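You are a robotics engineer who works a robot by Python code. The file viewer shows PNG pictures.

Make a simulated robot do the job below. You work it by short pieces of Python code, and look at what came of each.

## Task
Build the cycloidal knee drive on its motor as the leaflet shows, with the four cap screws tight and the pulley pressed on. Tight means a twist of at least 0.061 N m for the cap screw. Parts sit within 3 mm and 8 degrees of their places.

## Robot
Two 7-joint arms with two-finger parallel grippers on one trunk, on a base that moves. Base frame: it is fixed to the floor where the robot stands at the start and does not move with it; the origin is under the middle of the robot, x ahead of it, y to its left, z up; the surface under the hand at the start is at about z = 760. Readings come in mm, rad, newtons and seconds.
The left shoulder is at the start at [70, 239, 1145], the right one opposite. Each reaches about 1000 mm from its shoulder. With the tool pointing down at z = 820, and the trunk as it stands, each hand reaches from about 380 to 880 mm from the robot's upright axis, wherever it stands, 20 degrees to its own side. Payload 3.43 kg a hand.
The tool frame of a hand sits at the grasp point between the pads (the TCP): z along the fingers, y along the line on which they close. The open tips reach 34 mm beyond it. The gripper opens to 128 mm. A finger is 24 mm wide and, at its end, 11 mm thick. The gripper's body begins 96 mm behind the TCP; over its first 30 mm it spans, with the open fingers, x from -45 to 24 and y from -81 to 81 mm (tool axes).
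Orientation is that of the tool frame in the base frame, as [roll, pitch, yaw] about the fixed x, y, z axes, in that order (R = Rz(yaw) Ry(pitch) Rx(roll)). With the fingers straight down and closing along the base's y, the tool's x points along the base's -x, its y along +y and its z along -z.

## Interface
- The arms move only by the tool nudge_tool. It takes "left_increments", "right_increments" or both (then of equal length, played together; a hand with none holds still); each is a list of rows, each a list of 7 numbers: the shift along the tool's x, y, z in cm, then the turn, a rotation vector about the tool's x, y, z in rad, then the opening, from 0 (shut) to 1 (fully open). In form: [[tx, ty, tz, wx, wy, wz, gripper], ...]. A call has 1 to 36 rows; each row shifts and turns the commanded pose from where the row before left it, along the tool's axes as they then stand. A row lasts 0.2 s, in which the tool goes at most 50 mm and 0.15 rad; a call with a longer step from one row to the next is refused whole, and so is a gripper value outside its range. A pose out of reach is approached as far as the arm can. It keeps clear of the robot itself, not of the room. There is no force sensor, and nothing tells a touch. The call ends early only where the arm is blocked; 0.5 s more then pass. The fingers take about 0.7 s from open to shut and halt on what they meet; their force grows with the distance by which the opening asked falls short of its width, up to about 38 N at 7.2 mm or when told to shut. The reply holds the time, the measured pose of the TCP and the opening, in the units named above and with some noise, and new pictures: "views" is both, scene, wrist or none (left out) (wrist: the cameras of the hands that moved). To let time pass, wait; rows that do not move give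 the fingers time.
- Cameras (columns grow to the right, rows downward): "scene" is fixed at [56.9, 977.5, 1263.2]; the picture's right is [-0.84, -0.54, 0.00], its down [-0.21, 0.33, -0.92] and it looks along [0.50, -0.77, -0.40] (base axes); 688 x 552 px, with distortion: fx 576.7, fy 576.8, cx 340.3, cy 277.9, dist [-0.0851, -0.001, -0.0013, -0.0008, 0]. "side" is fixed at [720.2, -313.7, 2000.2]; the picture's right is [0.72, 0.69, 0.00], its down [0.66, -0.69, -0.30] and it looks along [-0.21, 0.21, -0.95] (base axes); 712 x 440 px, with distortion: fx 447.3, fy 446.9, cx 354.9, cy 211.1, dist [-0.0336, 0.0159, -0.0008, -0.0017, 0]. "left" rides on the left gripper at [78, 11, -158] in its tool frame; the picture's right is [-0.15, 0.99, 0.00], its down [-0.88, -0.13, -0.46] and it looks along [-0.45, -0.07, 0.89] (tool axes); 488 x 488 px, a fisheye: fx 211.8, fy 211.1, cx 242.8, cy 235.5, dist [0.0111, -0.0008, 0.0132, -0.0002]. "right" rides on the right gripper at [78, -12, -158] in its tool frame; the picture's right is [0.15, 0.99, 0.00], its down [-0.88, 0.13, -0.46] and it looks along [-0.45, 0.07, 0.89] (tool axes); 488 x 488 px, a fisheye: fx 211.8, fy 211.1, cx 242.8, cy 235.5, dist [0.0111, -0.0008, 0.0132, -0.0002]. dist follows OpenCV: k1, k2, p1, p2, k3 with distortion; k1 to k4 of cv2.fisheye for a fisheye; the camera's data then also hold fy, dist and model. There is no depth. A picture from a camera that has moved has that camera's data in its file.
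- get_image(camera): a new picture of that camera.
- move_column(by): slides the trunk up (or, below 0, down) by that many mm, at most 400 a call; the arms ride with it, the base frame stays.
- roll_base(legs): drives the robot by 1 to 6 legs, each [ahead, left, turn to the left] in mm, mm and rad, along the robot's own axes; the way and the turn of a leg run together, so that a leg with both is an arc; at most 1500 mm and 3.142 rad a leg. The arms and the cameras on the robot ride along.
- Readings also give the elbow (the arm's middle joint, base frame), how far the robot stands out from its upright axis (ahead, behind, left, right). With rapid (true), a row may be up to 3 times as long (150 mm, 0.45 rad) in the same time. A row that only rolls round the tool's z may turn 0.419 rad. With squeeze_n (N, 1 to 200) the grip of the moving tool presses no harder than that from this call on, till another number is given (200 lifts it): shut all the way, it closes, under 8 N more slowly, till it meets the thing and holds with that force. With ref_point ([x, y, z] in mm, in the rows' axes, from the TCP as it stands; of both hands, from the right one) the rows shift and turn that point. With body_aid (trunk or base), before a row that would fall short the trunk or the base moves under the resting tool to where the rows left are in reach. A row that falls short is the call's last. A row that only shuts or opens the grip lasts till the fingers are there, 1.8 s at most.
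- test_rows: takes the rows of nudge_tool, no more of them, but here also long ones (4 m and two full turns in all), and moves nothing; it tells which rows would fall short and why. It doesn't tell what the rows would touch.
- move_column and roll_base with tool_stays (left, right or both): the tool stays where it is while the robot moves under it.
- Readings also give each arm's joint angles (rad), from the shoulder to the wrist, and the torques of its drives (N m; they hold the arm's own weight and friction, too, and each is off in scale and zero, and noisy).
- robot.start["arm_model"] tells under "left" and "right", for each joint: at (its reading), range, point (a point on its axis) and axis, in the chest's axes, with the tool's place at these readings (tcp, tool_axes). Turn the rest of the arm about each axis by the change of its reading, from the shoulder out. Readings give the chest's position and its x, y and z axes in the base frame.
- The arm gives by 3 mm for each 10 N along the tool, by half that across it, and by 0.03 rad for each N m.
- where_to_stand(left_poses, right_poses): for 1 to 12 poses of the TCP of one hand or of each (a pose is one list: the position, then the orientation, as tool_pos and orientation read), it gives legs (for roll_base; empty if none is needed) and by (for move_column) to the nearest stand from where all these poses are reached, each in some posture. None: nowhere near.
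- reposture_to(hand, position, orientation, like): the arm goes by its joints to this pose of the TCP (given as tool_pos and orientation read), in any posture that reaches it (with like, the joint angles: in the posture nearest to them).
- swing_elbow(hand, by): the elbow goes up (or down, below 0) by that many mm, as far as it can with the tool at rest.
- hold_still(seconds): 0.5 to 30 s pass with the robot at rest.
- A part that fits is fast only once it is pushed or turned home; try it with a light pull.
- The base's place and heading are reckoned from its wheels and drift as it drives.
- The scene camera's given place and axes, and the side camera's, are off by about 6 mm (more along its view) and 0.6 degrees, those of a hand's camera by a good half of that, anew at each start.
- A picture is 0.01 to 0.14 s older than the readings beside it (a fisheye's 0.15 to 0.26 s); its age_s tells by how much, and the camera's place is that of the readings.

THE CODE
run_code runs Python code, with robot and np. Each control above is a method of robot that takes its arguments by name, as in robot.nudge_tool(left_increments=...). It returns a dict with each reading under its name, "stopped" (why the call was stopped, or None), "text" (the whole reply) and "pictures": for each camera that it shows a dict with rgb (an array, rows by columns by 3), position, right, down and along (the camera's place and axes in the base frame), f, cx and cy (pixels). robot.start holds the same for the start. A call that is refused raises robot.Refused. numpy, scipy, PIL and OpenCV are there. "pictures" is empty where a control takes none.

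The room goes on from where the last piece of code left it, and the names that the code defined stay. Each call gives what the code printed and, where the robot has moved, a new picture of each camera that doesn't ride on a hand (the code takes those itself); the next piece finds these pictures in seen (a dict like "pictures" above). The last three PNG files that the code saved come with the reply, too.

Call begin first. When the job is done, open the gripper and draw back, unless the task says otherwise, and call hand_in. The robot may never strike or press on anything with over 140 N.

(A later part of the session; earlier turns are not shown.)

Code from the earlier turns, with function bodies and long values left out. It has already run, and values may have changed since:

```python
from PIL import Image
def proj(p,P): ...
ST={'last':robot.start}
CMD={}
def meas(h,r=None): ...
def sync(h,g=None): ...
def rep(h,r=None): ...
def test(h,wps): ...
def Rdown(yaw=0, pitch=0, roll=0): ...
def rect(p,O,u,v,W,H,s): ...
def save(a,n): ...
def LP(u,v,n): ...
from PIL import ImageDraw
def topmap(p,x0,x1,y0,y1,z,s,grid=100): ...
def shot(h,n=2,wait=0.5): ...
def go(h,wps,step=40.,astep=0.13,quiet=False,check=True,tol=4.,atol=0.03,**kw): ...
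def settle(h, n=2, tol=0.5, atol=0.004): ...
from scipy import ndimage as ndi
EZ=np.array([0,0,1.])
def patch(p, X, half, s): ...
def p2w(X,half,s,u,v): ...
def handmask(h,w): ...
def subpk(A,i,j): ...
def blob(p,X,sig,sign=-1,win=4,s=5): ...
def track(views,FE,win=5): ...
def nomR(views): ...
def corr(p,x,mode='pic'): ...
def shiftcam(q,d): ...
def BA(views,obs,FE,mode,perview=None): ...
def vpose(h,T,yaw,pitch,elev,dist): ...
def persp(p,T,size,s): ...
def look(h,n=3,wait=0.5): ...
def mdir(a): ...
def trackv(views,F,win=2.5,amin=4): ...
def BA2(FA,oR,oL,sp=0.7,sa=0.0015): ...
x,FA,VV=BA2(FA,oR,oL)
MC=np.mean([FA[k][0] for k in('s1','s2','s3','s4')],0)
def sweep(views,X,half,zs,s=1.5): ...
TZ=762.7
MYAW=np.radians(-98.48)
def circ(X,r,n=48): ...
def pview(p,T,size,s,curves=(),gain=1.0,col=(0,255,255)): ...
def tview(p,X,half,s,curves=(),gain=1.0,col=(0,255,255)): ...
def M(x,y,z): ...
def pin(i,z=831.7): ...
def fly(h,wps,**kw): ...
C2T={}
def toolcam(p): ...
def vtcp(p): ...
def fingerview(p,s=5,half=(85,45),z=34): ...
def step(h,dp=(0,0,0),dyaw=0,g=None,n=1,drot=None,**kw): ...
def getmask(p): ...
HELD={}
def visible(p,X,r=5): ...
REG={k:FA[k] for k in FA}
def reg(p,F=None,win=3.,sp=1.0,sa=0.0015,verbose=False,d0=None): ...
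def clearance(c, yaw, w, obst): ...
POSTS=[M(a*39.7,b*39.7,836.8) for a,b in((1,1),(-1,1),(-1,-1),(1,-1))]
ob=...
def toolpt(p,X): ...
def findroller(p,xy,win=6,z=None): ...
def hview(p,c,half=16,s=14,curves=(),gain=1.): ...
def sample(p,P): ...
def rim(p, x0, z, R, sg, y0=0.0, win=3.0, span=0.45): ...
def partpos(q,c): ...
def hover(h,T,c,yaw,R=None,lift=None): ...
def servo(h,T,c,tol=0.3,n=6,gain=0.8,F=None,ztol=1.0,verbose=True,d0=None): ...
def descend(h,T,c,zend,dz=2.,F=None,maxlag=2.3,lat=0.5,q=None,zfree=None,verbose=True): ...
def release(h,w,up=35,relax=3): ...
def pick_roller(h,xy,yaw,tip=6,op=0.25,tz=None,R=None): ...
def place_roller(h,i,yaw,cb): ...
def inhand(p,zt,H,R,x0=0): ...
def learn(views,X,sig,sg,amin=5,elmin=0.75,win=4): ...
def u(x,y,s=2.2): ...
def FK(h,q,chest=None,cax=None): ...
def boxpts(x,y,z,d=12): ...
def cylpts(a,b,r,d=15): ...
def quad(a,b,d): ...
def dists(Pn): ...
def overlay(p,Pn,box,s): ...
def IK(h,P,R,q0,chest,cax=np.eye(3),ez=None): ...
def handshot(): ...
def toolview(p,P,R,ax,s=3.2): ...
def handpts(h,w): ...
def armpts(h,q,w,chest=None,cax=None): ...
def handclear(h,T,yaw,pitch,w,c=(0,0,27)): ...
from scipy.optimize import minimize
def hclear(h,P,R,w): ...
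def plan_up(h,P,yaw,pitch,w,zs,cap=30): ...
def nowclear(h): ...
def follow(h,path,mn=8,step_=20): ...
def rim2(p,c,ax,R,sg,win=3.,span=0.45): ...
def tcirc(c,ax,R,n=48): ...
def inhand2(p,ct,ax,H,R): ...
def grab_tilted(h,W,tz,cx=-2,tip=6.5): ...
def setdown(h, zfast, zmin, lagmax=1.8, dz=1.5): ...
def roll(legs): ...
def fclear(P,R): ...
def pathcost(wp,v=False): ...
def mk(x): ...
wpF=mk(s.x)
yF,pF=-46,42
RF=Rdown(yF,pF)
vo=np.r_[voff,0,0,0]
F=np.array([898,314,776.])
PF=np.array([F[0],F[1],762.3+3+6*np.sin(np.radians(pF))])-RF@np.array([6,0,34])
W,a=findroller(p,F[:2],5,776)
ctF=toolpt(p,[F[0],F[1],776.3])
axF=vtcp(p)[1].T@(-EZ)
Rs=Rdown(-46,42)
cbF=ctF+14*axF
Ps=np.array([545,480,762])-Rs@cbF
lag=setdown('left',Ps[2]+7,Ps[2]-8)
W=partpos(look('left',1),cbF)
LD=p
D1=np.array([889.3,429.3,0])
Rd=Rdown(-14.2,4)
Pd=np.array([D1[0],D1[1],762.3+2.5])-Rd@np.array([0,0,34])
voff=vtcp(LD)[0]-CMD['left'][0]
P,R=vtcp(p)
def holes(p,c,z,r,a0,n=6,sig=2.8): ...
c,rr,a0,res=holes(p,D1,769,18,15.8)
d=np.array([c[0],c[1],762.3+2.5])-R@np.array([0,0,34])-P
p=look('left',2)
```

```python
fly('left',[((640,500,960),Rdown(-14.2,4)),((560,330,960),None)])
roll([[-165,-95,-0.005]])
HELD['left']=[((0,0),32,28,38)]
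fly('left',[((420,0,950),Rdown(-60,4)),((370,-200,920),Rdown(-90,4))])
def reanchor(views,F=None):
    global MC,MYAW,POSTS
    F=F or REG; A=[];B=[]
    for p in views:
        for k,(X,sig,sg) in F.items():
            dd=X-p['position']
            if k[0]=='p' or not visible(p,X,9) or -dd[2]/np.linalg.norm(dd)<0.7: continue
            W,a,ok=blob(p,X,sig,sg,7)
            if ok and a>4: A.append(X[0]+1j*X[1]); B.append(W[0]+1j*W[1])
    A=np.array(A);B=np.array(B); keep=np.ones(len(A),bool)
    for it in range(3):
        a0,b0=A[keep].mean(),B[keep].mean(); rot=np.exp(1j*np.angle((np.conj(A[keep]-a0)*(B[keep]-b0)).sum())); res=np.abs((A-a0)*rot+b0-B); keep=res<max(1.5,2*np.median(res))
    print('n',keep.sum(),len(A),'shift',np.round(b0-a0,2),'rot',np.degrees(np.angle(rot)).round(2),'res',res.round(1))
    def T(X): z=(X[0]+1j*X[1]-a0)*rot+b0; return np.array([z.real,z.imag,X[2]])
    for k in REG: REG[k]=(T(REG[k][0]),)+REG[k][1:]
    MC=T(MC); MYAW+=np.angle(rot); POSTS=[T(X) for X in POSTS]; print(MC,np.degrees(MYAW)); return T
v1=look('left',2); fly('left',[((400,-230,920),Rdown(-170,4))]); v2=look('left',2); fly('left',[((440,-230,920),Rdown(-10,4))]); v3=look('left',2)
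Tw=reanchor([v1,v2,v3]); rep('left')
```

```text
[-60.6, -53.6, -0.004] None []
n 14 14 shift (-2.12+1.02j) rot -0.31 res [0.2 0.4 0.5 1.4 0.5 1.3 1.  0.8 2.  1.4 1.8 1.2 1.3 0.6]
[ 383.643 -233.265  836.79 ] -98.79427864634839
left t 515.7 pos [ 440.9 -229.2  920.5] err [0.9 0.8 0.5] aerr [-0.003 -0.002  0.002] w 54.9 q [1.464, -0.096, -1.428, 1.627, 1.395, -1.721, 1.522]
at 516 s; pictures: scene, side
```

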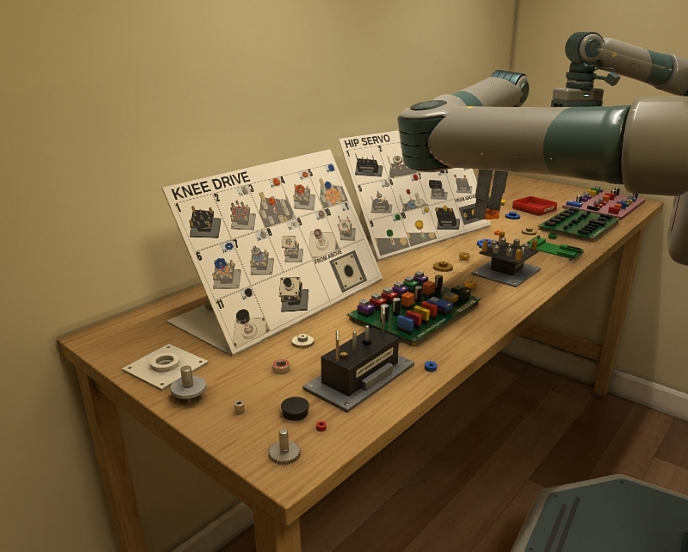

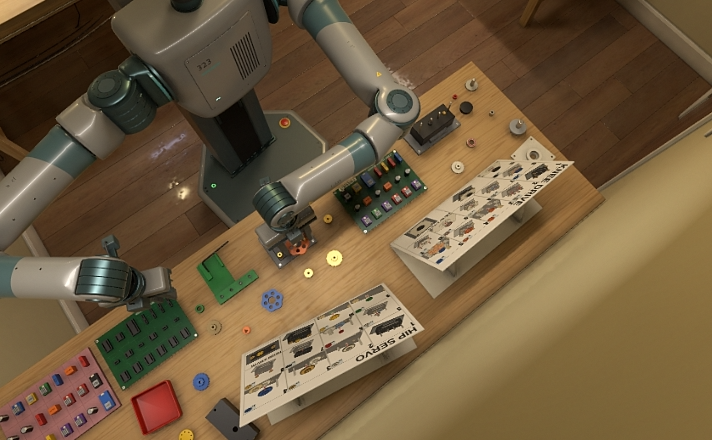

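```python
fly('left',[((343,-110,900),Rdown(-98,4)),((343,-110,830),None)])
lag=setdown('left',803,788)
release('left',70,60,lag-0.3)
fly('left',[((420,100,920),Rdown(-50),0.3),((543,482,920),Rdown(-30)),((543,482,855),None)])
p=look('left',2); W,a=findroller(p,(545,481),12); print(W,a)
p2,cb=pick_roller('left',W[:2],-30,tz=762.2)
fly('left',[(CMD['left'][0]*[1,1,0]+[0,0,915],None),((440,150,915),Rdown(-80))])
X,q,blk=place_roller('left',5,-112,cb)
save(tview(q,M(0,0,831.7),60,5,[circ(partpos(q,cb)+EZ*14,7)],1.5),'b.png')
```

```text
setdown lag [ 0.4 -0.5 -1.2  0.1  0.3  1.7  3.2] z 795.7
[543.694 479.798 776.7  ] 25.80308982592112
seen [543.909 479.606 775.9  ] 26.5 tcp [541.626 481.035 856.881]
seen [544.003 480.741 775.9  ] 10.9 tcp [543.562 481.094 806.547]
width 12.9 in tool [-0.597 -0.13  26.75 ]
rims [ 0.8  39.88] [ 0.6  17.22]
[ 0.769  0.    40.75 ] 12.9
servo [0.578 0.454 0.669] 6
ended [ 0.148  0.09  -0.074] True
at 561 s; pictures: scene, side, b.png
```

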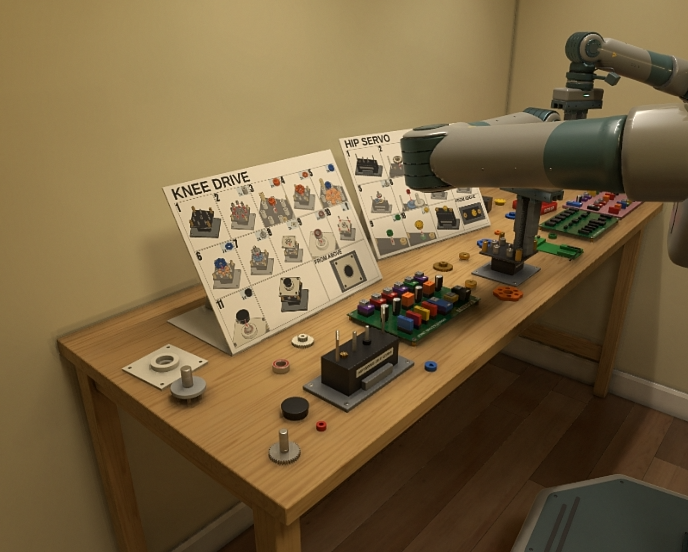

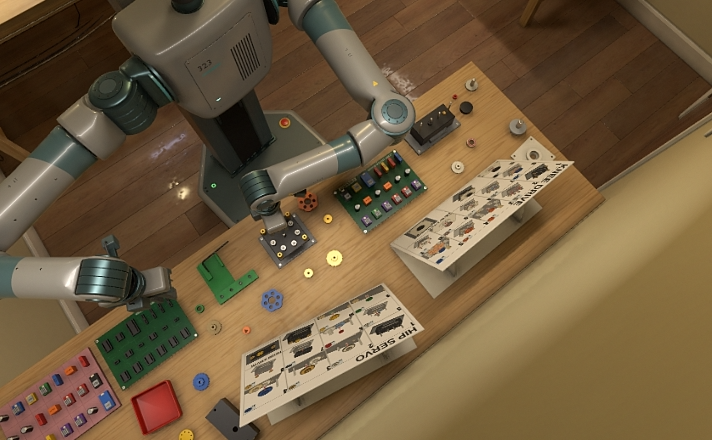

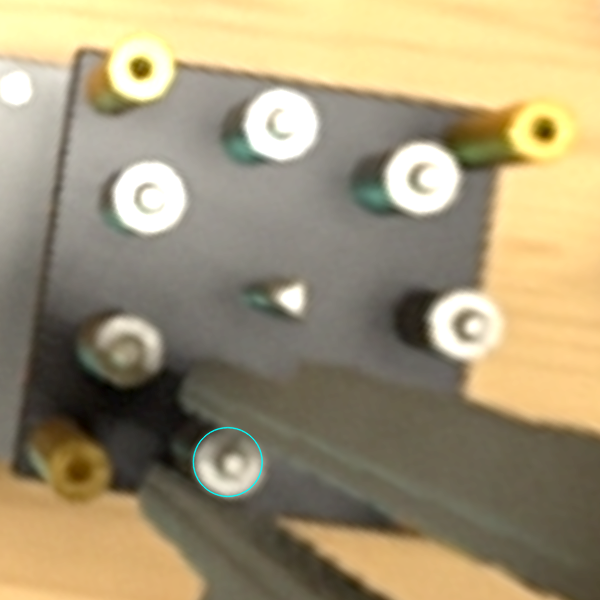

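```python
release('left',18.5)
fly('left',[(CMD['left'][0]*[1,1,0]+[0,0,930],None),((420,150,960),Rdown(-60))])
OC=Tw(np.array([484.5,-481.5,769.5])); print(OC)
CV=[]
for yaw in(-90,-130):
    P,R=vpose('right',OC,yaw,33,90,140); print(P,P+R@np.array([12,0,34]))
    fly('right',[(P+EZ*60,R,0.5)]); go('right',[(P,R)],step=20,tol=6,quiet=True); CV.append(look('right',4))
    step('right',(0,0,50),n=3)
save(np.hstack([tview(v,OC,16,16,gain=1.3) for v in CV]),'a.png')
```

```text
[ 480.735 -480.782  769.5  ]
[ 492.735 -632.251  819.472] [ 492.735 -640.705  784.421]
[ 392.565 -604.527  819.472] [ 387.131 -611.003  784.421]
at 579 s; pictures: scene, side, a.png
```

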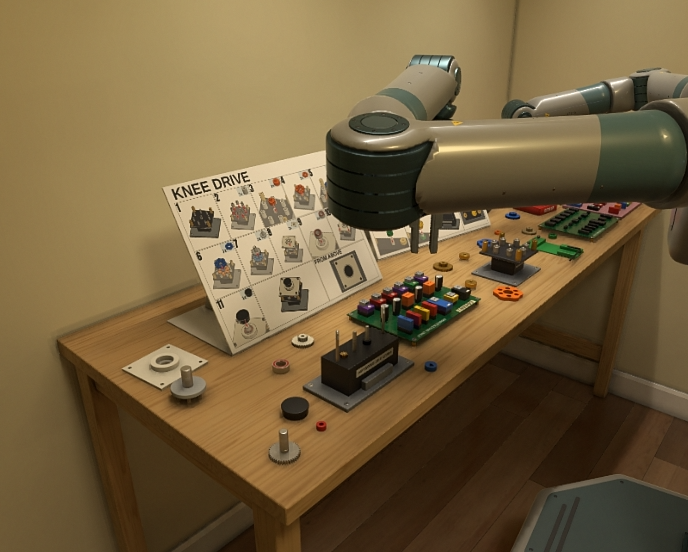

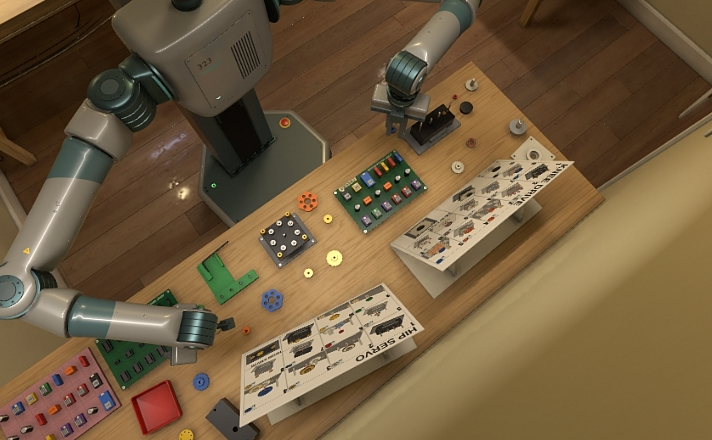

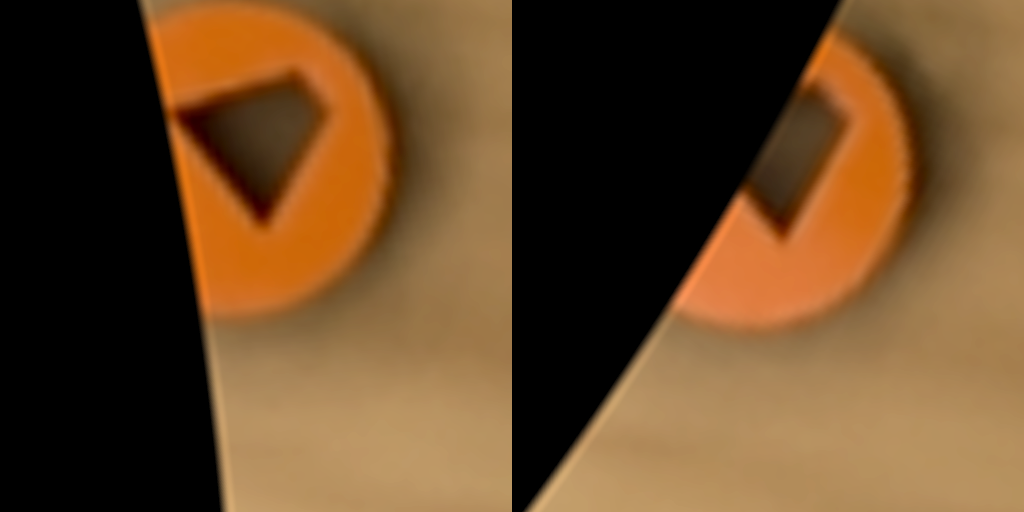

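```python
def edgefit(p,model,x0,scale,sm=0.35,verbose=True,mask=True,chan=None):
    # model(x)-> points(N,3), normals(N,3); maximise colour step across the edges
    g=np.sqrt(p['rgb'].astype(np.float32)+4) if chan is None else chan(p['rgb'].astype(np.float32))
    co=[ndi.spline_filter(g[...,c],3) for c in range(g.shape[2])]
    def smp(P):
        uv=proj(p,P); return np.stack([ndi.map_coordinates(c,[uv[:,1],uv[:,0]],order=3,prefilter=False) for c in co],1)
    P,N=model(np.array(x0,float)); ok=np.ones(len(P),bool)
    if mask:
        uv=np.clip(np.round(proj(p,P)).astype(int),0,487); ok=getmask(p)[uv[:,1],uv[:,0]]>0
    def f(y,s):
        P,N=model(np.array(x0)+y*scale); P,N=P[ok],N[ok]
        return -np.sqrt(np.linalg.norm(smp(P+N*s)-smp(P-N*s),axis=1)+0.05).mean()
    y=np.zeros(len(x0)); scale=np.array(scale,float)
    for s in(1.2,0.6):
        y=minimize(f,y,args=(s,),method='Nelder-Mead',options=dict(initial_simplex=y+np.vstack([np.zeros(len(y)),np.eye(len(y))])*(1 if s>1 else .3),xatol=.01,fatol=1e-5,maxfev=3000)).x
    return np.array(x0)+y*scale,-f(y,0.6)
def polyedges(V,n=8,trim=0.15):
    P=[];N=[]
    for a,b in zip(V,np.roll(V,-1,0)):
        t=np.linspace(trim,1-trim,max(2,int(n*np.linalg.norm(b-a)/8))); d=(b-a)/np.linalg.norm(b-a)
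        P+=list(a+t[:,None]*(b-a)); N+=[[d[1],-d[0]]]*len(t)
    return np.array(P),np.array(N)
def circedges(c,r,n=36,a0=0,a1=2*np.pi):
    a=np.linspace(a0,a1,n,endpoint=False); N=np.c_[np.cos(a),np.sin(a)]; return np.array(c)+r*N,N
def place2d(PN,x,y,th,z):
    P=np.vstack([a for a,b in PN]);N=np.vstack([b for a,b in PN]); c,s=np.cos(th),np.sin(th); R=np.array([[c,-s],[s,c]])
    return np.c_[P@R.T+[x,y],np.full(len(P),z)],np.c_[N@R.T,np.zeros(len(N))]
def trap(L=8.,a=9.6,b=3.3): return np.array([[L/2,-a/2],[L/2,a/2],[-L/2,b/2],[-L/2,-b/2]])
OC=np.array([486.6,-479.3,769.5])
P,R=vpose('right',OC,-90,30,86,150); print(P,P+R@np.array([12,0,34]))
fly('right',[(P+EZ*50,R)]); go('right',[(P,R)],step=20,tol=6,quiet=True); v=look('right',5); step('right',(0,0,50),n=3)
mod=lambda x:place2d([polyedges(trap(x[3],x[4],x[5])),circedges((x[6],0),x[7])],x[0],x[1],x[2],769.5)
x,sc_=edgefit(v,mod,[488,-481,np.radians(129.3),8,9.4,3.3,2.3,10],[1,1,.05,.3,.3,.3,.3,.3],mask=False); print(x,np.degrees(x[2]),sc_); XO=x
save(tview(v,OC,14,20,[np.vstack([c,c[:1]]) for c in(place2d([(trap(*x[3:6]),trap())],*x[:3],769.5)[0],place2d([circedges((x[6],0),x[7])],*x[:3],769.5)[0])],gain=1.3),'a.png')
ob=[(*pin(j)[:2],7.2) for j in range(7)]
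for c in(M(2.2,0,0),M(-2.2,0,0)):
    print([(y,round(clearance(c,y,24,ob),1)) for y in range(-180,0,10)])
```

```text
[ 498.6   -615.387  821.303] [ 498.6   -621.994  785.858]
Traceback (most recent call last):
  File "code64", line 34, in <module>
    x,sc_=edgefit(v,mod,[488,-481,np.radians(129.3),8,9.4,3.3,2.3,10],[1,1,.05,.3,.3,.3,.3,.3],mask=False); print(x,np.degrees(x[2]),sc_); XO=x
          ~~~~~~~^^^^^^^^^^^^^^^^^^^^^^^^^^^^^^^^^^^^^^^^^^^^^^^^^^^^^^^^^^^^^^^^^^^^^^^^^^^^^^^^^^^^^^^^^
  File "code64", line 16, in edgefit
    y=minimize(f,y,args=(s,),method='Nelder-Mead',options=dict(initial_simplex=y+np.vstack([np.zeros(len(y)),np.eye(len(y))])*(1 if s>1 else .3),xatol=.01,fatol=1e-5,maxfev=3000)).x
      ~~~~~~~~^^^^^^^^^^^^^^^^^^^^^^^^^^^^^^^^^^^^^^^^^^^^^^^^^^^^^^^^^^^^^^^^^^^^^^^^^^^^^^^^^^^^^^^^^^^^^^^^^^^^^^^^^^^^^^^^^^^^^^^^^^^^^^^^^^^^^^^^^^^^^^^^^^^^^^^^^^^^^^^^^^^^^
  File "code64", line 12, in f
    P,N=model(np.array(x0)+y*scale); P,N=P[ok],N[ok]
                                         ~^^^^
IndexError: boolean index did not match indexed array along axis 0; size of axis is 65 but size of corresponding boolean axis is 64
at 584 s; pictures: scene, side
```

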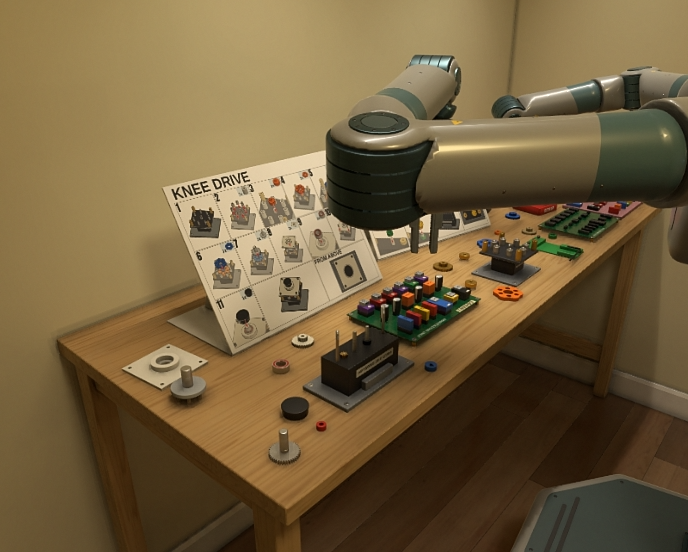

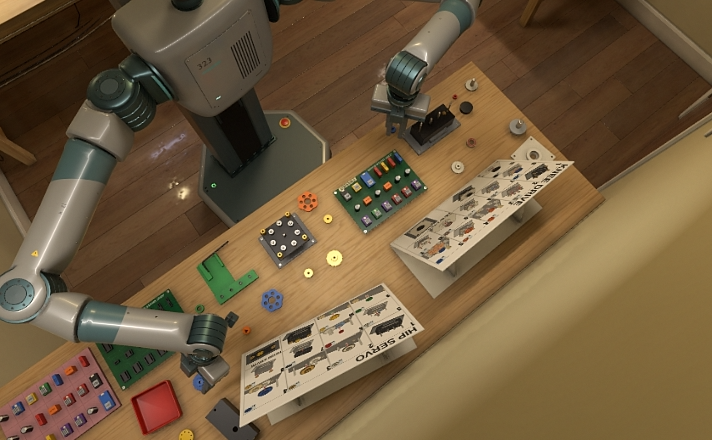

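```python
def polyedges(V,n=(8,8,3,8),trim=0.18):
    P=[];N=[]
    for a,b,k in zip(V,np.roll(V,-1,0),n):
        t=np.linspace(trim,1-trim,k); d=(b-a)/np.linalg.norm(b-a)
        P+=list(a+t[:,None]*(b-a)); N+=[[d[1],-d[0]]]*len(t)
    return np.array(P),np.array(N)
def closed(c): return np.vstack([c,c[:1]])
def camcurves(x,y,th,z,e,T=None,r=10): 
    T=trap() if T is None else T
    return [closed(place2d([(T,T)],x,y,th,z)[0]),closed(place2d([circedges((e,0),r)],x,y,th,z)[0])]
x,sc_=edgefit(v,mod,[488,-481,np.radians(129.3),8,9.4,3.3,2.3,10],[1,1,.05,.3,.3,.3,.3,.3],mask=False); print(x,np.degrees(x[2]),sc_); XO=x
a=tview(v,OC,14,16,camcurves(*x[:3],769.5,x[6],trap(*x[3:6]),x[7]),gain=1.3)
out=[a]
for vv in VV[-2:]:
    m2=lambda x:place2d([polyedges(trap(x[3],x[4],x[5]))],x[0],x[1],x[2],827.5)
    y,s2=edgefit(vv,m2,[386,-234.5,np.radians(-98.5),8,9.4,3.3],[.5,.5,.05,.3,.3,.3],mask=False); print(y,np.degrees(y[2]))
    out.append(tview(vv,[386.05,-234.5,827.5],14,16,camcurves(*y[:3],827.5,0,trap(*y[3:6]),.1),gain=2))
save(np.hstack(out),'a.png')
ob=[(*pin(j)[:2],7.2) for j in range(7)]
for c in(M(2.2,0,0),M(-2.2,0,0)):
    print([(y,round(clearance(c,y,24,ob),1)) for y in range(-180,0,10)])
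```

```text
[ 488.838 -483.113    2.24     7.82     9.458    3.454    2.626    9.788] 128.35653012832537 2.03942098324224
[ 386.503 -234.65    -1.718    7.893    9.655    3.64 ] -98.41026761403063
[ 385.887 -234.599   -1.661    7.601    9.902    5.192] -95.15261093151494
[(-180, np.float64(3.0)), (-170, np.float64(1.6)), (-160, np.float64(0.5)), (-150, np.float64(2.4)), (-140, np.float64(3.3)), (-130, np.float64(4.2)), (-120, np.float64(3.2)), (-110, np.float64(1.5)), (-100, np.float64(2.1)), (-90, np.float64(1.3)), (-80, np.float64(2.8)), (-70, np.float64(4.0)), (-60, np.float64(3.5)), (-50, np.float64(3.2)), (-40, np.float64(0.7)), (-30, np.float64(1.1)), (-20, np.float64(2.8)), (-10, np.float64(3.4))]
[(-180, np.float64(1.8)), (-170, np.float64(3.3)), (-160, np.float64(3.6)), (-150, np.float64(3.0)), (-140, np.float64(1.3)), (-130, np.float64(0.9)), (-120, np.float64(2.4)), (-110, np.float64(2.9)), (-100, np.float64(4.6)), (-90, np.float64(3.4)), (-80, np.float64(2.2)), (-70, np.float64(1.3)), (-60, np.float64(0.9)), (-50, np.float64(2.6)), (-40, np.float64(3.6)), (-30, np.float64(3.4)), (-20, np.float64(2.3)), (-10, np.float64(0.7))]
at 584 s; pictures: a.png
```

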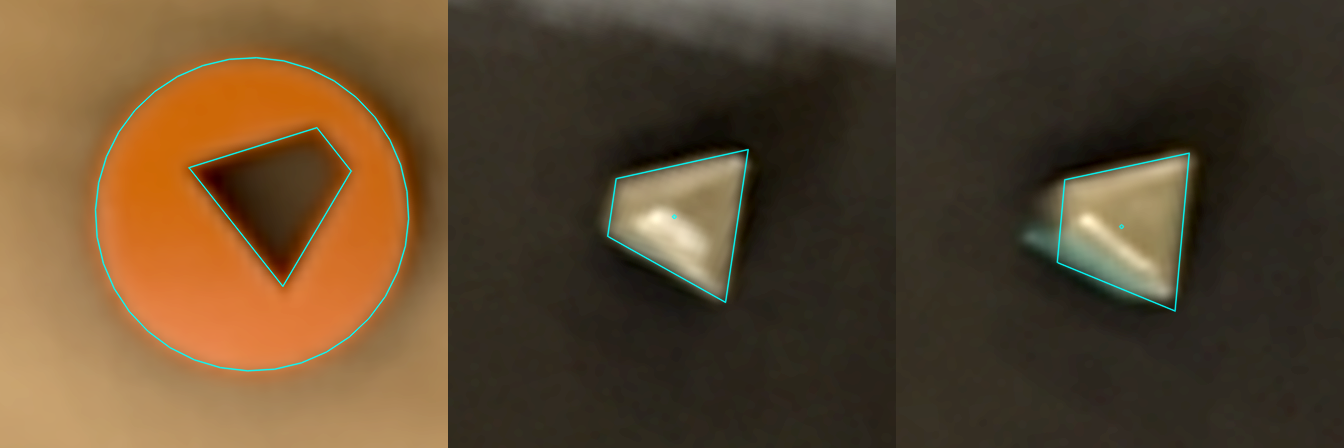

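```python
def camfit(p,x,y,th,z,e,tool=False,sc=(.7,.7,.03)):
    m=lambda u:place2d([polyedges(trap(7.9,9.5,3.5)),circedges((e,0),9.85)],u[0],u[1],u[2],z)
    return edgefit(p,m,[x,y,th],sc)
def approach(h,fn,tipz,op=None,hold=5):
    # fn(p)-> world xy of the grip centre
    for it in range(2):
        p=look(h,2); W=fn(p); P,R=vtcp(p); d=np.array([W[0],W[1],tipz])-34*R[:,2]-P; print('approach',np.round(W,1),d.round(1)); assert np.linalg.norm(d[:2])<(12 if it==0 else 4)
        if it==0: step(h,(d[0],d[1],0),g=op); step(h,(0,0,d[2]+hold),n=4)
        else: step(h,d,n=2)
    return W
pyaw=-202.8; cc=XO[:2]+XO[6]*np.array([np.cos(XO[2]),np.sin(XO[2])])
fly('right',[((480,-520,900),Rdown(-120),0.28),((cc[0],cc[1],850),Rdown(pyaw))]); print(nowclear('right'))
st={'x':XO[:3].copy()}
def fn(p):
    x=st['x']; x,s=camfit(p,*x,769,2.6,sc=(1.5,1.5,.03)); st['x']=x; print('fit',x[:2],np.degrees(x[2]).round(1),round(s,2)); return x[:2]+2.6*np.array([np.cos(x[2]),np.sin(x[2])])
W=approach('right',fn,TZ-0.7+2.5)
step('right',g=0.0,squeeze_n=20); p=look('right',3,0.8); print(p['w']); W=fn(p); pg=p
x=st['x']; ch=toolpt(p,[x[0],x[1],769]); P,R=vtcp(p); dth=R.T@np.array([np.cos(x[2]),np.sin(x[2]),0]); th=np.arctan2(dth[1],dth[0]); print(ch,np.degrees(th))
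step('right',(0,0,30),n=3); p2=look('right',4); tq=toolcam(p2); tq['mask']=getmask(p2)
xh,s=camfit(tq,ch[0],ch[1],th,ch[2],2.6); print(xh[:2],np.degrees(xh[2]),s,p2['w'])
save(np.hstack([tview(pg,[W[0],W[1],769],16,14,camcurves(*x,769,2.6),1.5),hview(p2,[0,0,ch[2]],curves=camcurves(*xh,ch[2],2.6),gain=1.5)]),'a.png')
```

```text
{'wall': (231, 283), 'knee': (407, 449), 'hip': (62, 156)}
fit [ 488.494 -480.526] 129.6 1.51
approach [ 486.8 -478.5] [ -1.1   2.5 -53.5]
fit [ 487.522 -480.741] 129.6 1.5
approach [ 485.9 -478.7] [ 2.  -0.6 -6.3]
18.7
fit [ 488.882 -481.185] 133.7 1.34
[ 1.044  1.124 30.453] -156.47403563632943
[2.068 1.62 ] -158.9839968274943 1.7519037895378378 18.7
at 596 s; pictures: scene, side, a.png
```

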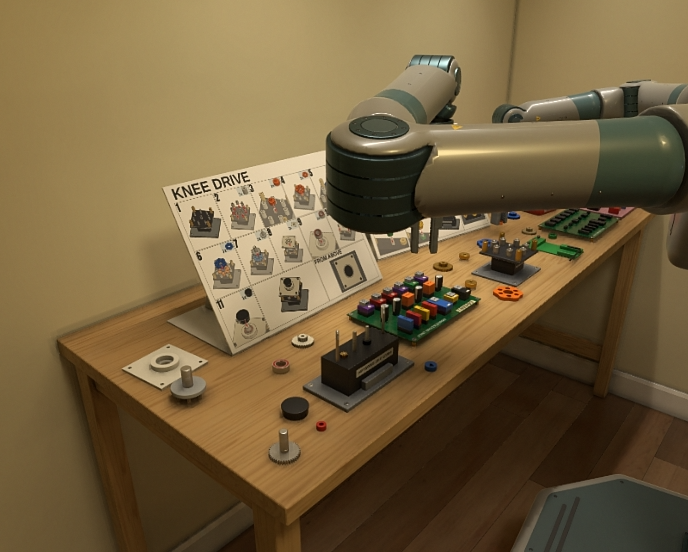

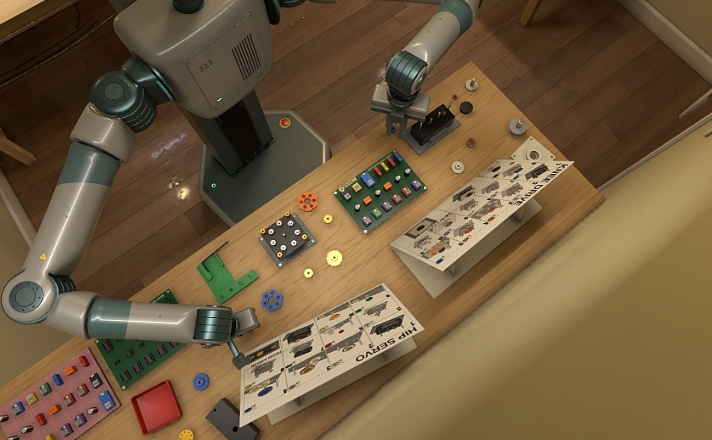

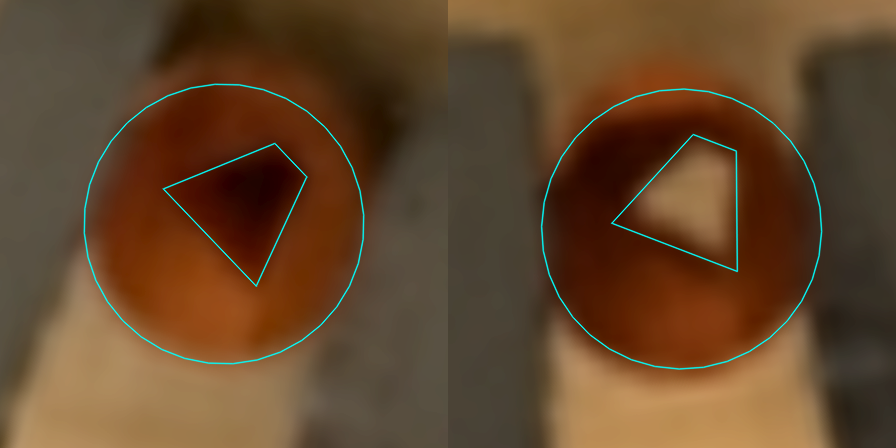

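```python
fly('right',[((470,-400,930),Rdown(-120)),((450,-290,950),Rdown(0))])
Rl=Rdown(-90,80); cam=np.array([450,-290+125,925.]); Pl=cam-Rl@C2T['left'][0]; print(Pl)
fly('left',[(Pl+[0,200,30],Rdown(-90,50),1.0),(Pl+[0,150,0],Rl)])
fly('right',[(None,Rdown(-90))])
go('left',[(Pl,Rl)],step=25,tol=6)
def sideshot(h='right',ax=1,s=14,box=(-25,25,10,50)):
    o='left' if h=='right' else 'right'
    p=look(o,4); P,R=vtcp(look(h,1,0)); a=rect(p,P+R[:,ax]*box[0]+R[:,2]*box[2],R[:,ax],R[:,2],box[1]-box[0],box[3]-box[2],s)
    im=Image.fromarray((255*np.clip(a/255*1.4,0,1)**.8).astype(np.uint8)); d=ImageDraw.Draw(im)
    for x in range(box[0],box[1]+1,5):
        for z in range(box[2],box[3]+1,5): X,Y=(x-box[0])*s,(z-box[2])*s; d.ellipse([X-1,Y-1,X+1,Y+1],fill=(0,255,255))
        d.text(((x-box[0])*s-6,2),str(x),fill=(0,255,255))
    for z in range(box[2],box[3]+1,5): d.text((2,(z-box[2])*s-5),str(z),fill=(0,255,255))
    print('cam in tool',R.T@(p['position']-P)); return np.array(im)
a=sideshot('right',1); save(a,'a.png')
```

```text
[ 436.372 -333.548  977.908]
left t 613.2 pos [ 435.6 -334.5  975.6] err [-0.8 -1.  -2.3] aerr [ 0.002 -0.004  0.002] w 128.1 q [0.909, 0.113, -1.119, 1.834, 1.199, -0.635, -0.225] 
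cam in tool [125.638  -3.013  29.339]
at 614 s; pictures: scene, side, a.png
```

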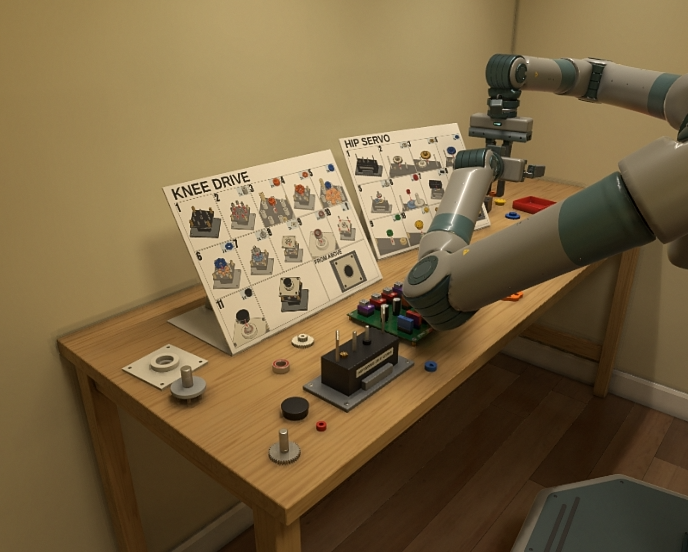

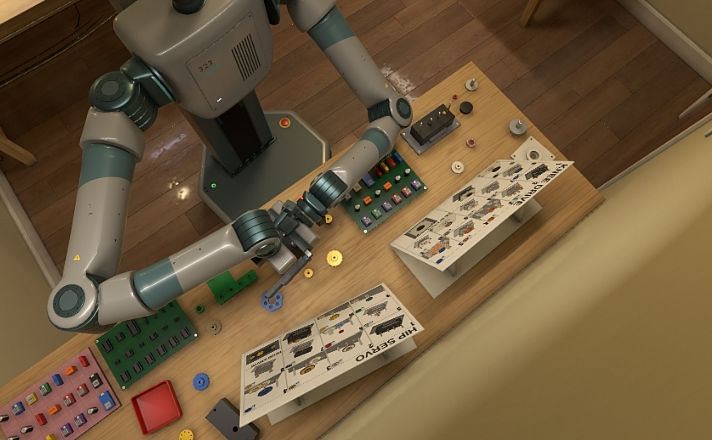

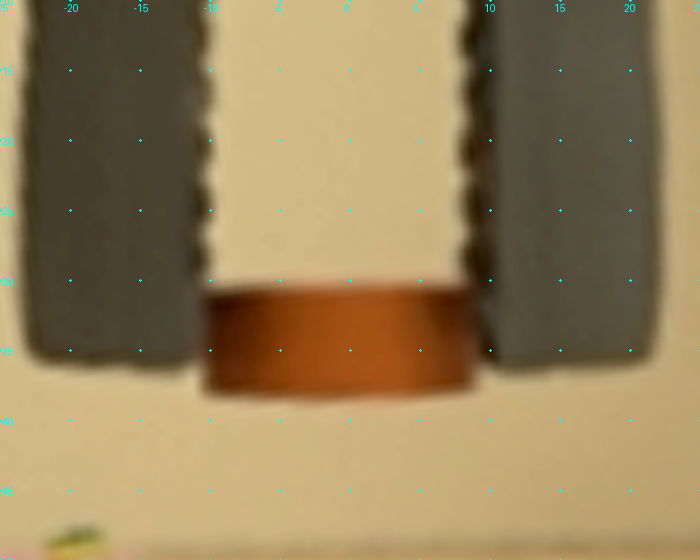

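```python
print(ST['last']['left_elbow'])
go('left',[(Pl+[0,150,10],Rl)],step=25,tol=8,quiet=True); fly('left',[((440,120,980),Rdown(-70,10))]); print(ST['last']['left_elbow'])
def silh(PN,x,y,th,zt,zb,cam,hole_flags,minc=0.0):
    out=[];outN=[]
    for (pn,hf) in zip(PN,hole_flags):
        P,N=place2d([pn],x,y,th,zt); n=-N if hf else N
        out.append(P); outN.append(n)
    return np.vstack(out),np.vstack(outN)
def silfit(p,PN,flags,x0,zt,zb,sc=(.7,.7,.03),chan=None):
    cam=p['position']; P,N=silh(PN,*x0,zt,zb,cam,flags); v=P-cam; far=(N[:,:2]*v[:,:2]).sum(1)>0
    def m(u):
        P,N=silh(PN,*u,zt,zb,cam,flags); P[:,2]=np.where(far,zt,zb); return P,N
    return edgefit(p,m,x0,sc,chan=chan)
lum=lambda a:(a@np.array([.3,.59,.11],np.float32))[...,None]
def tcam(p):
    q=toolcam(p); q['mask']=getmask(p); return q
fly('right',[((480,-320,900),Rdown(-70))])
p3=look('right',4); zt,zb=29.1,36.5
def camPN(e): return [polyedges(trap(7.9,9.5,3.5),trim=.28),circedges((e,0),9.9)]
outs=[]
for pp in(p2,p3):
    for chn in(lum,None):
        xh,s=silfit(tcam(pp),camPN(2.6),[1,0],[1.5,1.2,np.radians(-154)],zt,zb,chan=chn); print(xh[:2],np.degrees(xh[2]).round(1),s)
    outs.append(hview(pp,[0,0,zt],curves=camcurves(*xh,zt,2.6)+camcurves(*xh,zb,2.6),gain=1.5))
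save(np.hstack(outs),'a.png')
P,R=vtcp(pg); d=R.T@np.array([np.cos(XO[2]),np.sin(XO[2]),0]); print('expected',np.degrees(np.arctan2(d[1],d[0])))
```

```text
[356.6, 202.5, 892.5]
[330.8, 470.4, 1121.8]
[1.646 1.622] -148.2 4.970155674558685
[1.77  1.571] -149.0 1.7724077796197546
[1.507 1.551] -150.6 4.737993918377793
[1.399 1.494] -150.2 1.5878385693698398
expected -151.13366974402663
at 621 s; pictures: scene, side, a.png
```

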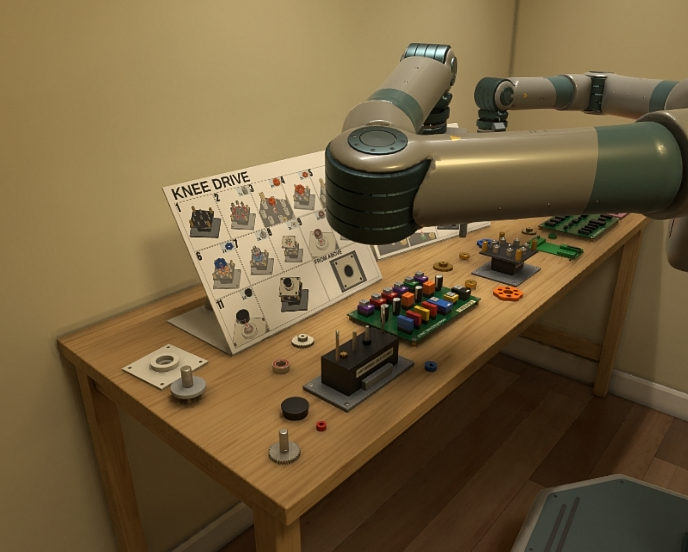

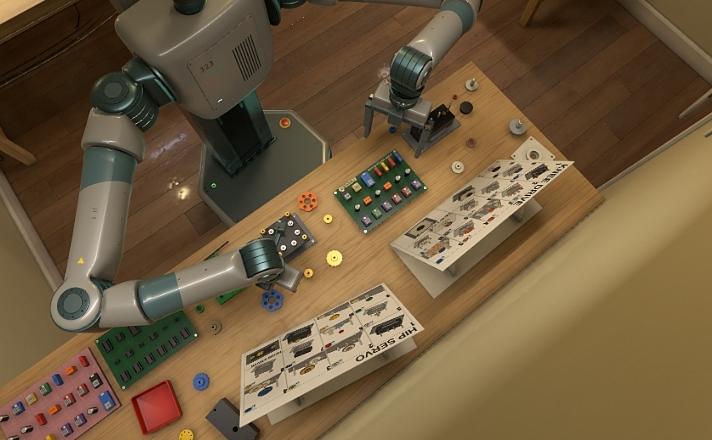

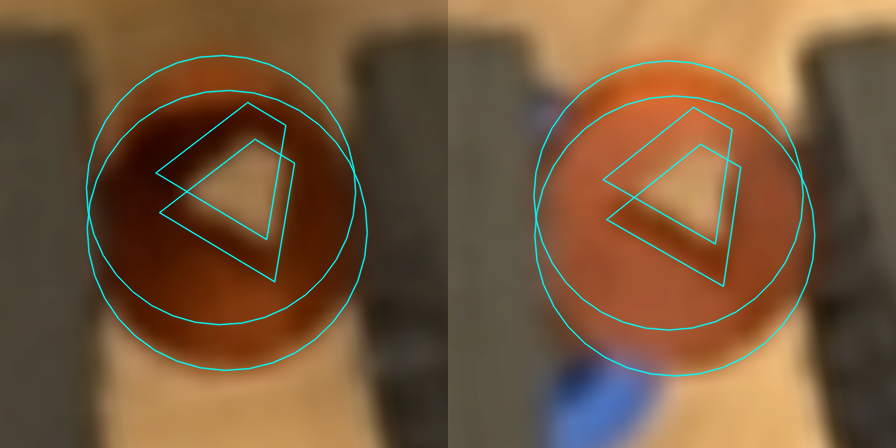

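```python
cb=np.array([1.55,1.55,zb]); thh=-150.5; yaw=np.degrees(MYAW)-180+thh+360; print(yaw)
HELD['right']=[((-0.7,0.3),10,zt,zb)]
T=M(0.1,0,833)
hover('right',T+EZ*8,cb,yaw)
q,e=servo('right',T,cb,tol=0.35); print(np.degrees(np.arctan2(*(-vtcp(q)[1][[1,0],0]))))
X,q,blk=descend('right',T,cb,810,dz=1.5,q=q)
save(tview(q,M(0,0,825),30,9,camcurves(*partpos(q,cb-EZ*7.4)[:2],MYAW,X[2]+7.4,2.6),1.5),'a.png')
```

```text
-69.2942786463484
 servo e [ -0.84  -1.63 -10.78] d [ 0.3  0.6 -0.3] nf 7 rms 0.1 tilt [1. 6.]
 servo e [-0.47  1.27  0.15] d [0.  1.1 0.8] nf 7 rms 0.18 tilt [1. 7.]
 servo e [0.32 0.16 0.2 ] d [0.6 1.3 0.2] nf 7 rms 0.17 tilt [1. 6.]
 servo e [0.34 0.21 0.18] d [0.6 1.2 0.4] nf 7 rms 0.2 tilt [1. 7.]
 servo e [0.38 0.21 0.1 ] d [0.6 1.2 0.5] nf 7 rms 0.18 tilt [1. 7.]
 servo e [-0.6   0.13  0.1 ] d [-0.1  0.8 -0.1] nf 7 rms 0.12 tilt [1. 7.]
-69.49951973286149
 z 832.9 lag 1.5 1.1 e [-0.6  0.2] nf 7 tq [-0.8 -0.1  0.   0.4 -0.1 -0.1  0. ]
 z 832.1 lag 2.2 1.3 e [-0.1 -0.2] nf 7 tq [-0.7 -0.2 -0.2  0.4 -0.1 -0.1  0. ]
 z 829.5 lag 1.1 -0.4 e [ 0.2 -0.2] nf 7 tq [ 0.6  0.7 -0.2 -0.4  0.1 -0.1 -0. ]
 z 828.3 lag 1.4 1.6 e [ 0.3 -0.2] nf 7 tq [-0.6 -0.3 -0.1 -0.2 -0.  -0.1 -0. ]
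 z 826.3 lag 0.9 1.4 e [-0.1 -0.9] nf 7 tq [-1.5 -0.4 -0.8  1.   0.2 -0.1  0. ]
 z 825.0 lag 1.1 0.6 e [-0.1 -0.9] nf 7 tq [-2.6  0.5 -1.7  1.5  0.5 -0.   0. ]
 z 823.1 lag 0.7 -0.4 e [-0.1 -0.9] nf 7 tq [-2.3  0.7 -1.5  0.9  0.6  0.4 -0. ]
 z 822.0 lag 1.1 0.9 e [-0.2 -0.5] nf 7 tq [-2.7  1.  -2.2  1.1  0.4  0.5 -0. ]
 z 820.5 lag 1.1 1.3 e [-0.2 -0.4] nf 7 tq [-3.1  1.5 -2.4  1.6  0.6  0.8 -0. ]
 z 819.1 lag 1.2 1.4 e [-0.2 -0.4] nf 7 tq [-3.9  1.4 -3.4  1.7  0.8  0.9 -0. ]
 z 818.0 lag 1.6 2.6 e [-0.2 -0.4] nf 7 tq [-4.   1.4 -3.5  1.6  0.8  0.9 -0. ]
 z 816.9 lag 2.0 1.9 e [-0.2 -0.3] nf 7 tq [-4.7  2.2 -4.5  1.7  0.8  1.7 -0. ]
 z 815.6 lag 2.2 0.6 e [-0.2 -0.5] nf 7 tq [-4.9  1.2 -4.8  2.2  1.1  1.6  0. ]
 z 814.2 lag 2.3 2.1 e [-0.4 -0.5] nf 7 tq [-7.5  0.9 -5.9  1.6  1.   1.4 -0.1]
 z 814.1 lag 3.8 3.4 e [-0.4 -0.5] nf 7 tq [-8.2  2.3 -6.7  0.6  0.8  1.6 -0. ]
at 637 s; pictures: scene, side, a.png
```

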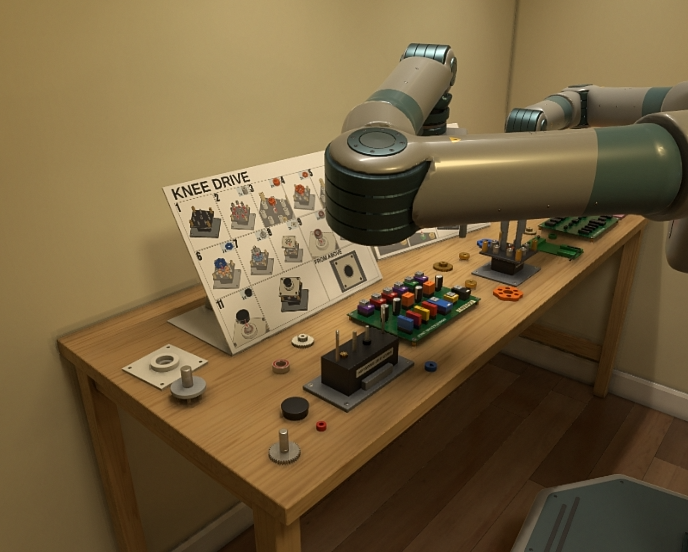

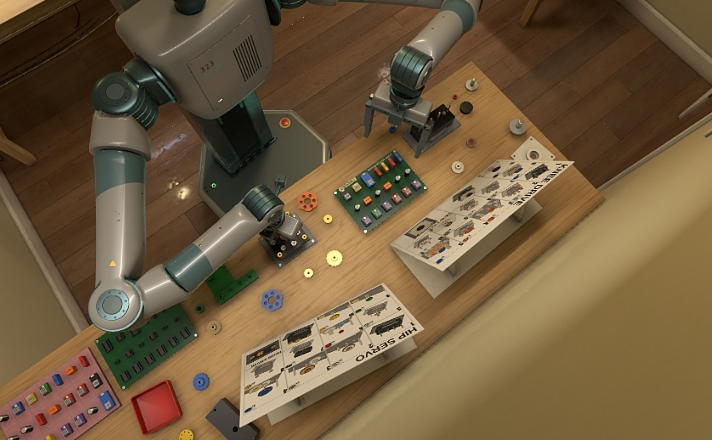

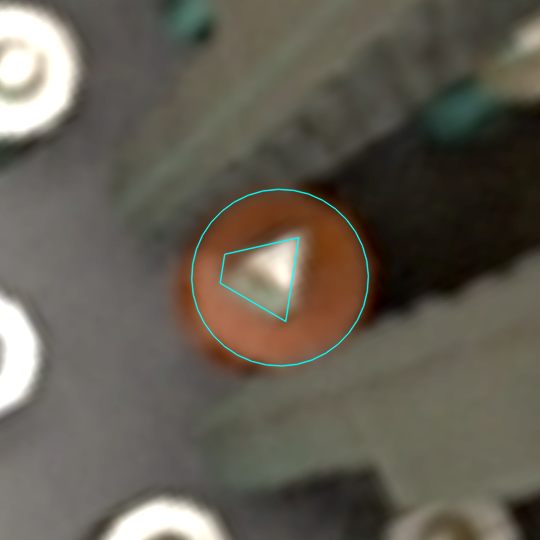

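```python
def descend(h,T,c,zend,dz=2.,F=None,maxlag=2.3,lat=0.5,q=None,zfree=None,verbose=True):
    if q is None: q=reg(look(h,2,0.5),F)
    X=partpos(q,c); zc=X[2]; m0=meas(h)[0][2]-CMD[h][0][2]; t0=np.array(ST['last'][h+'_joint torques'])
    while zc>zend+0.01:
        e=np.array(T)[:2]-X[:2]; d=min(dz,zc-zend); zc-=d
        e=np.clip(e,-1.5,1.5)*(lat if (zfree is None or X[2]>zfree) else 0)
        step(h,(e[0],e[1],-d)); q=reg(look(h,1,0),F,d0=None); X=partpos(q,c)
        lag=X[2]-zc; lag2=meas(h)[0][2]-CMD[h][0][2]-m0
        if verbose: print(' z %.1f lag %.1f %.1f'%(X[2],lag,lag2),'e',(np.array(T)[:2]-X[:2]).round(1),'nf',q['nf'],'tq',(np.array(ST['last'][h+'_joint torques'])-t0).round(1))
        if (lag+lag2)/2>maxlag: return X,q,True
    return X,q,False
step('right',(0.7,2.4,1.0)); rep('right'); print(ST['last']['right_joint torques'])
release('right',23,40,2)
def closeup(h,yaw,T=None,pitch=28,el=84,dist=135,n=4):
    T=M(0,0,825) if T is None else T
    P,R=vpose(h,T,yaw,pitch,el,dist); tip=P+R@np.array([12,0,34]); assert tip[2]>810,tip
    p0=CMD[h][0]; fly(h,[((p0[0],p0[1],max(p0[2],920)),None),((P[0],P[1],max(P[2]+40,920)),R)]); go(h,[(P,R)],step=25,tol=6,quiet=True)
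    q=reg(look(h,n),verbose=True); step(h,(0,0,50),n=3); return q
v=closeup('right',-90)
m=lambda u:place2d([circedges((0,0),u[2],a0=0)],u[0],u[1],0,822)
x,s=silfit(v,[circedges((0,0),9.9)],[0],[*M(2.3,0,0)[:2],0],822,814.7); d=x[:2]-MC[:2]; print('cam centre',d@mdir(0)[:2],d@mdir(np.pi/2)[:2])
save(tview(v,M(0,0,828.7),50,9,[circ(pin(i,828.7),7) for i in range(7)]+[circ([*x[:2],822],9.9)],1.3),'a.png')
```

```text
right t 637.3 pos [ 382.7 -234.9  847. ] err [1.  1.3 1.3] aerr [ 0.01  -0.007 -0.002] w 18.8 q [1.449, 0.78, -1.599, 2.32, -1.721, 1.539, -0.391] 
[24.28, 2.4, 7.25, 1.11, 0.71, 0.51, 0.21]
reg [-1.616  1.414  0.692] [-0.338 -1.354 -1.917] rms 0.11 ['s2', 's4', 'g2']
cam centre 2.7784641856524153 -0.1761089624213215
at 646 s; pictures: scene, side, a.png
```

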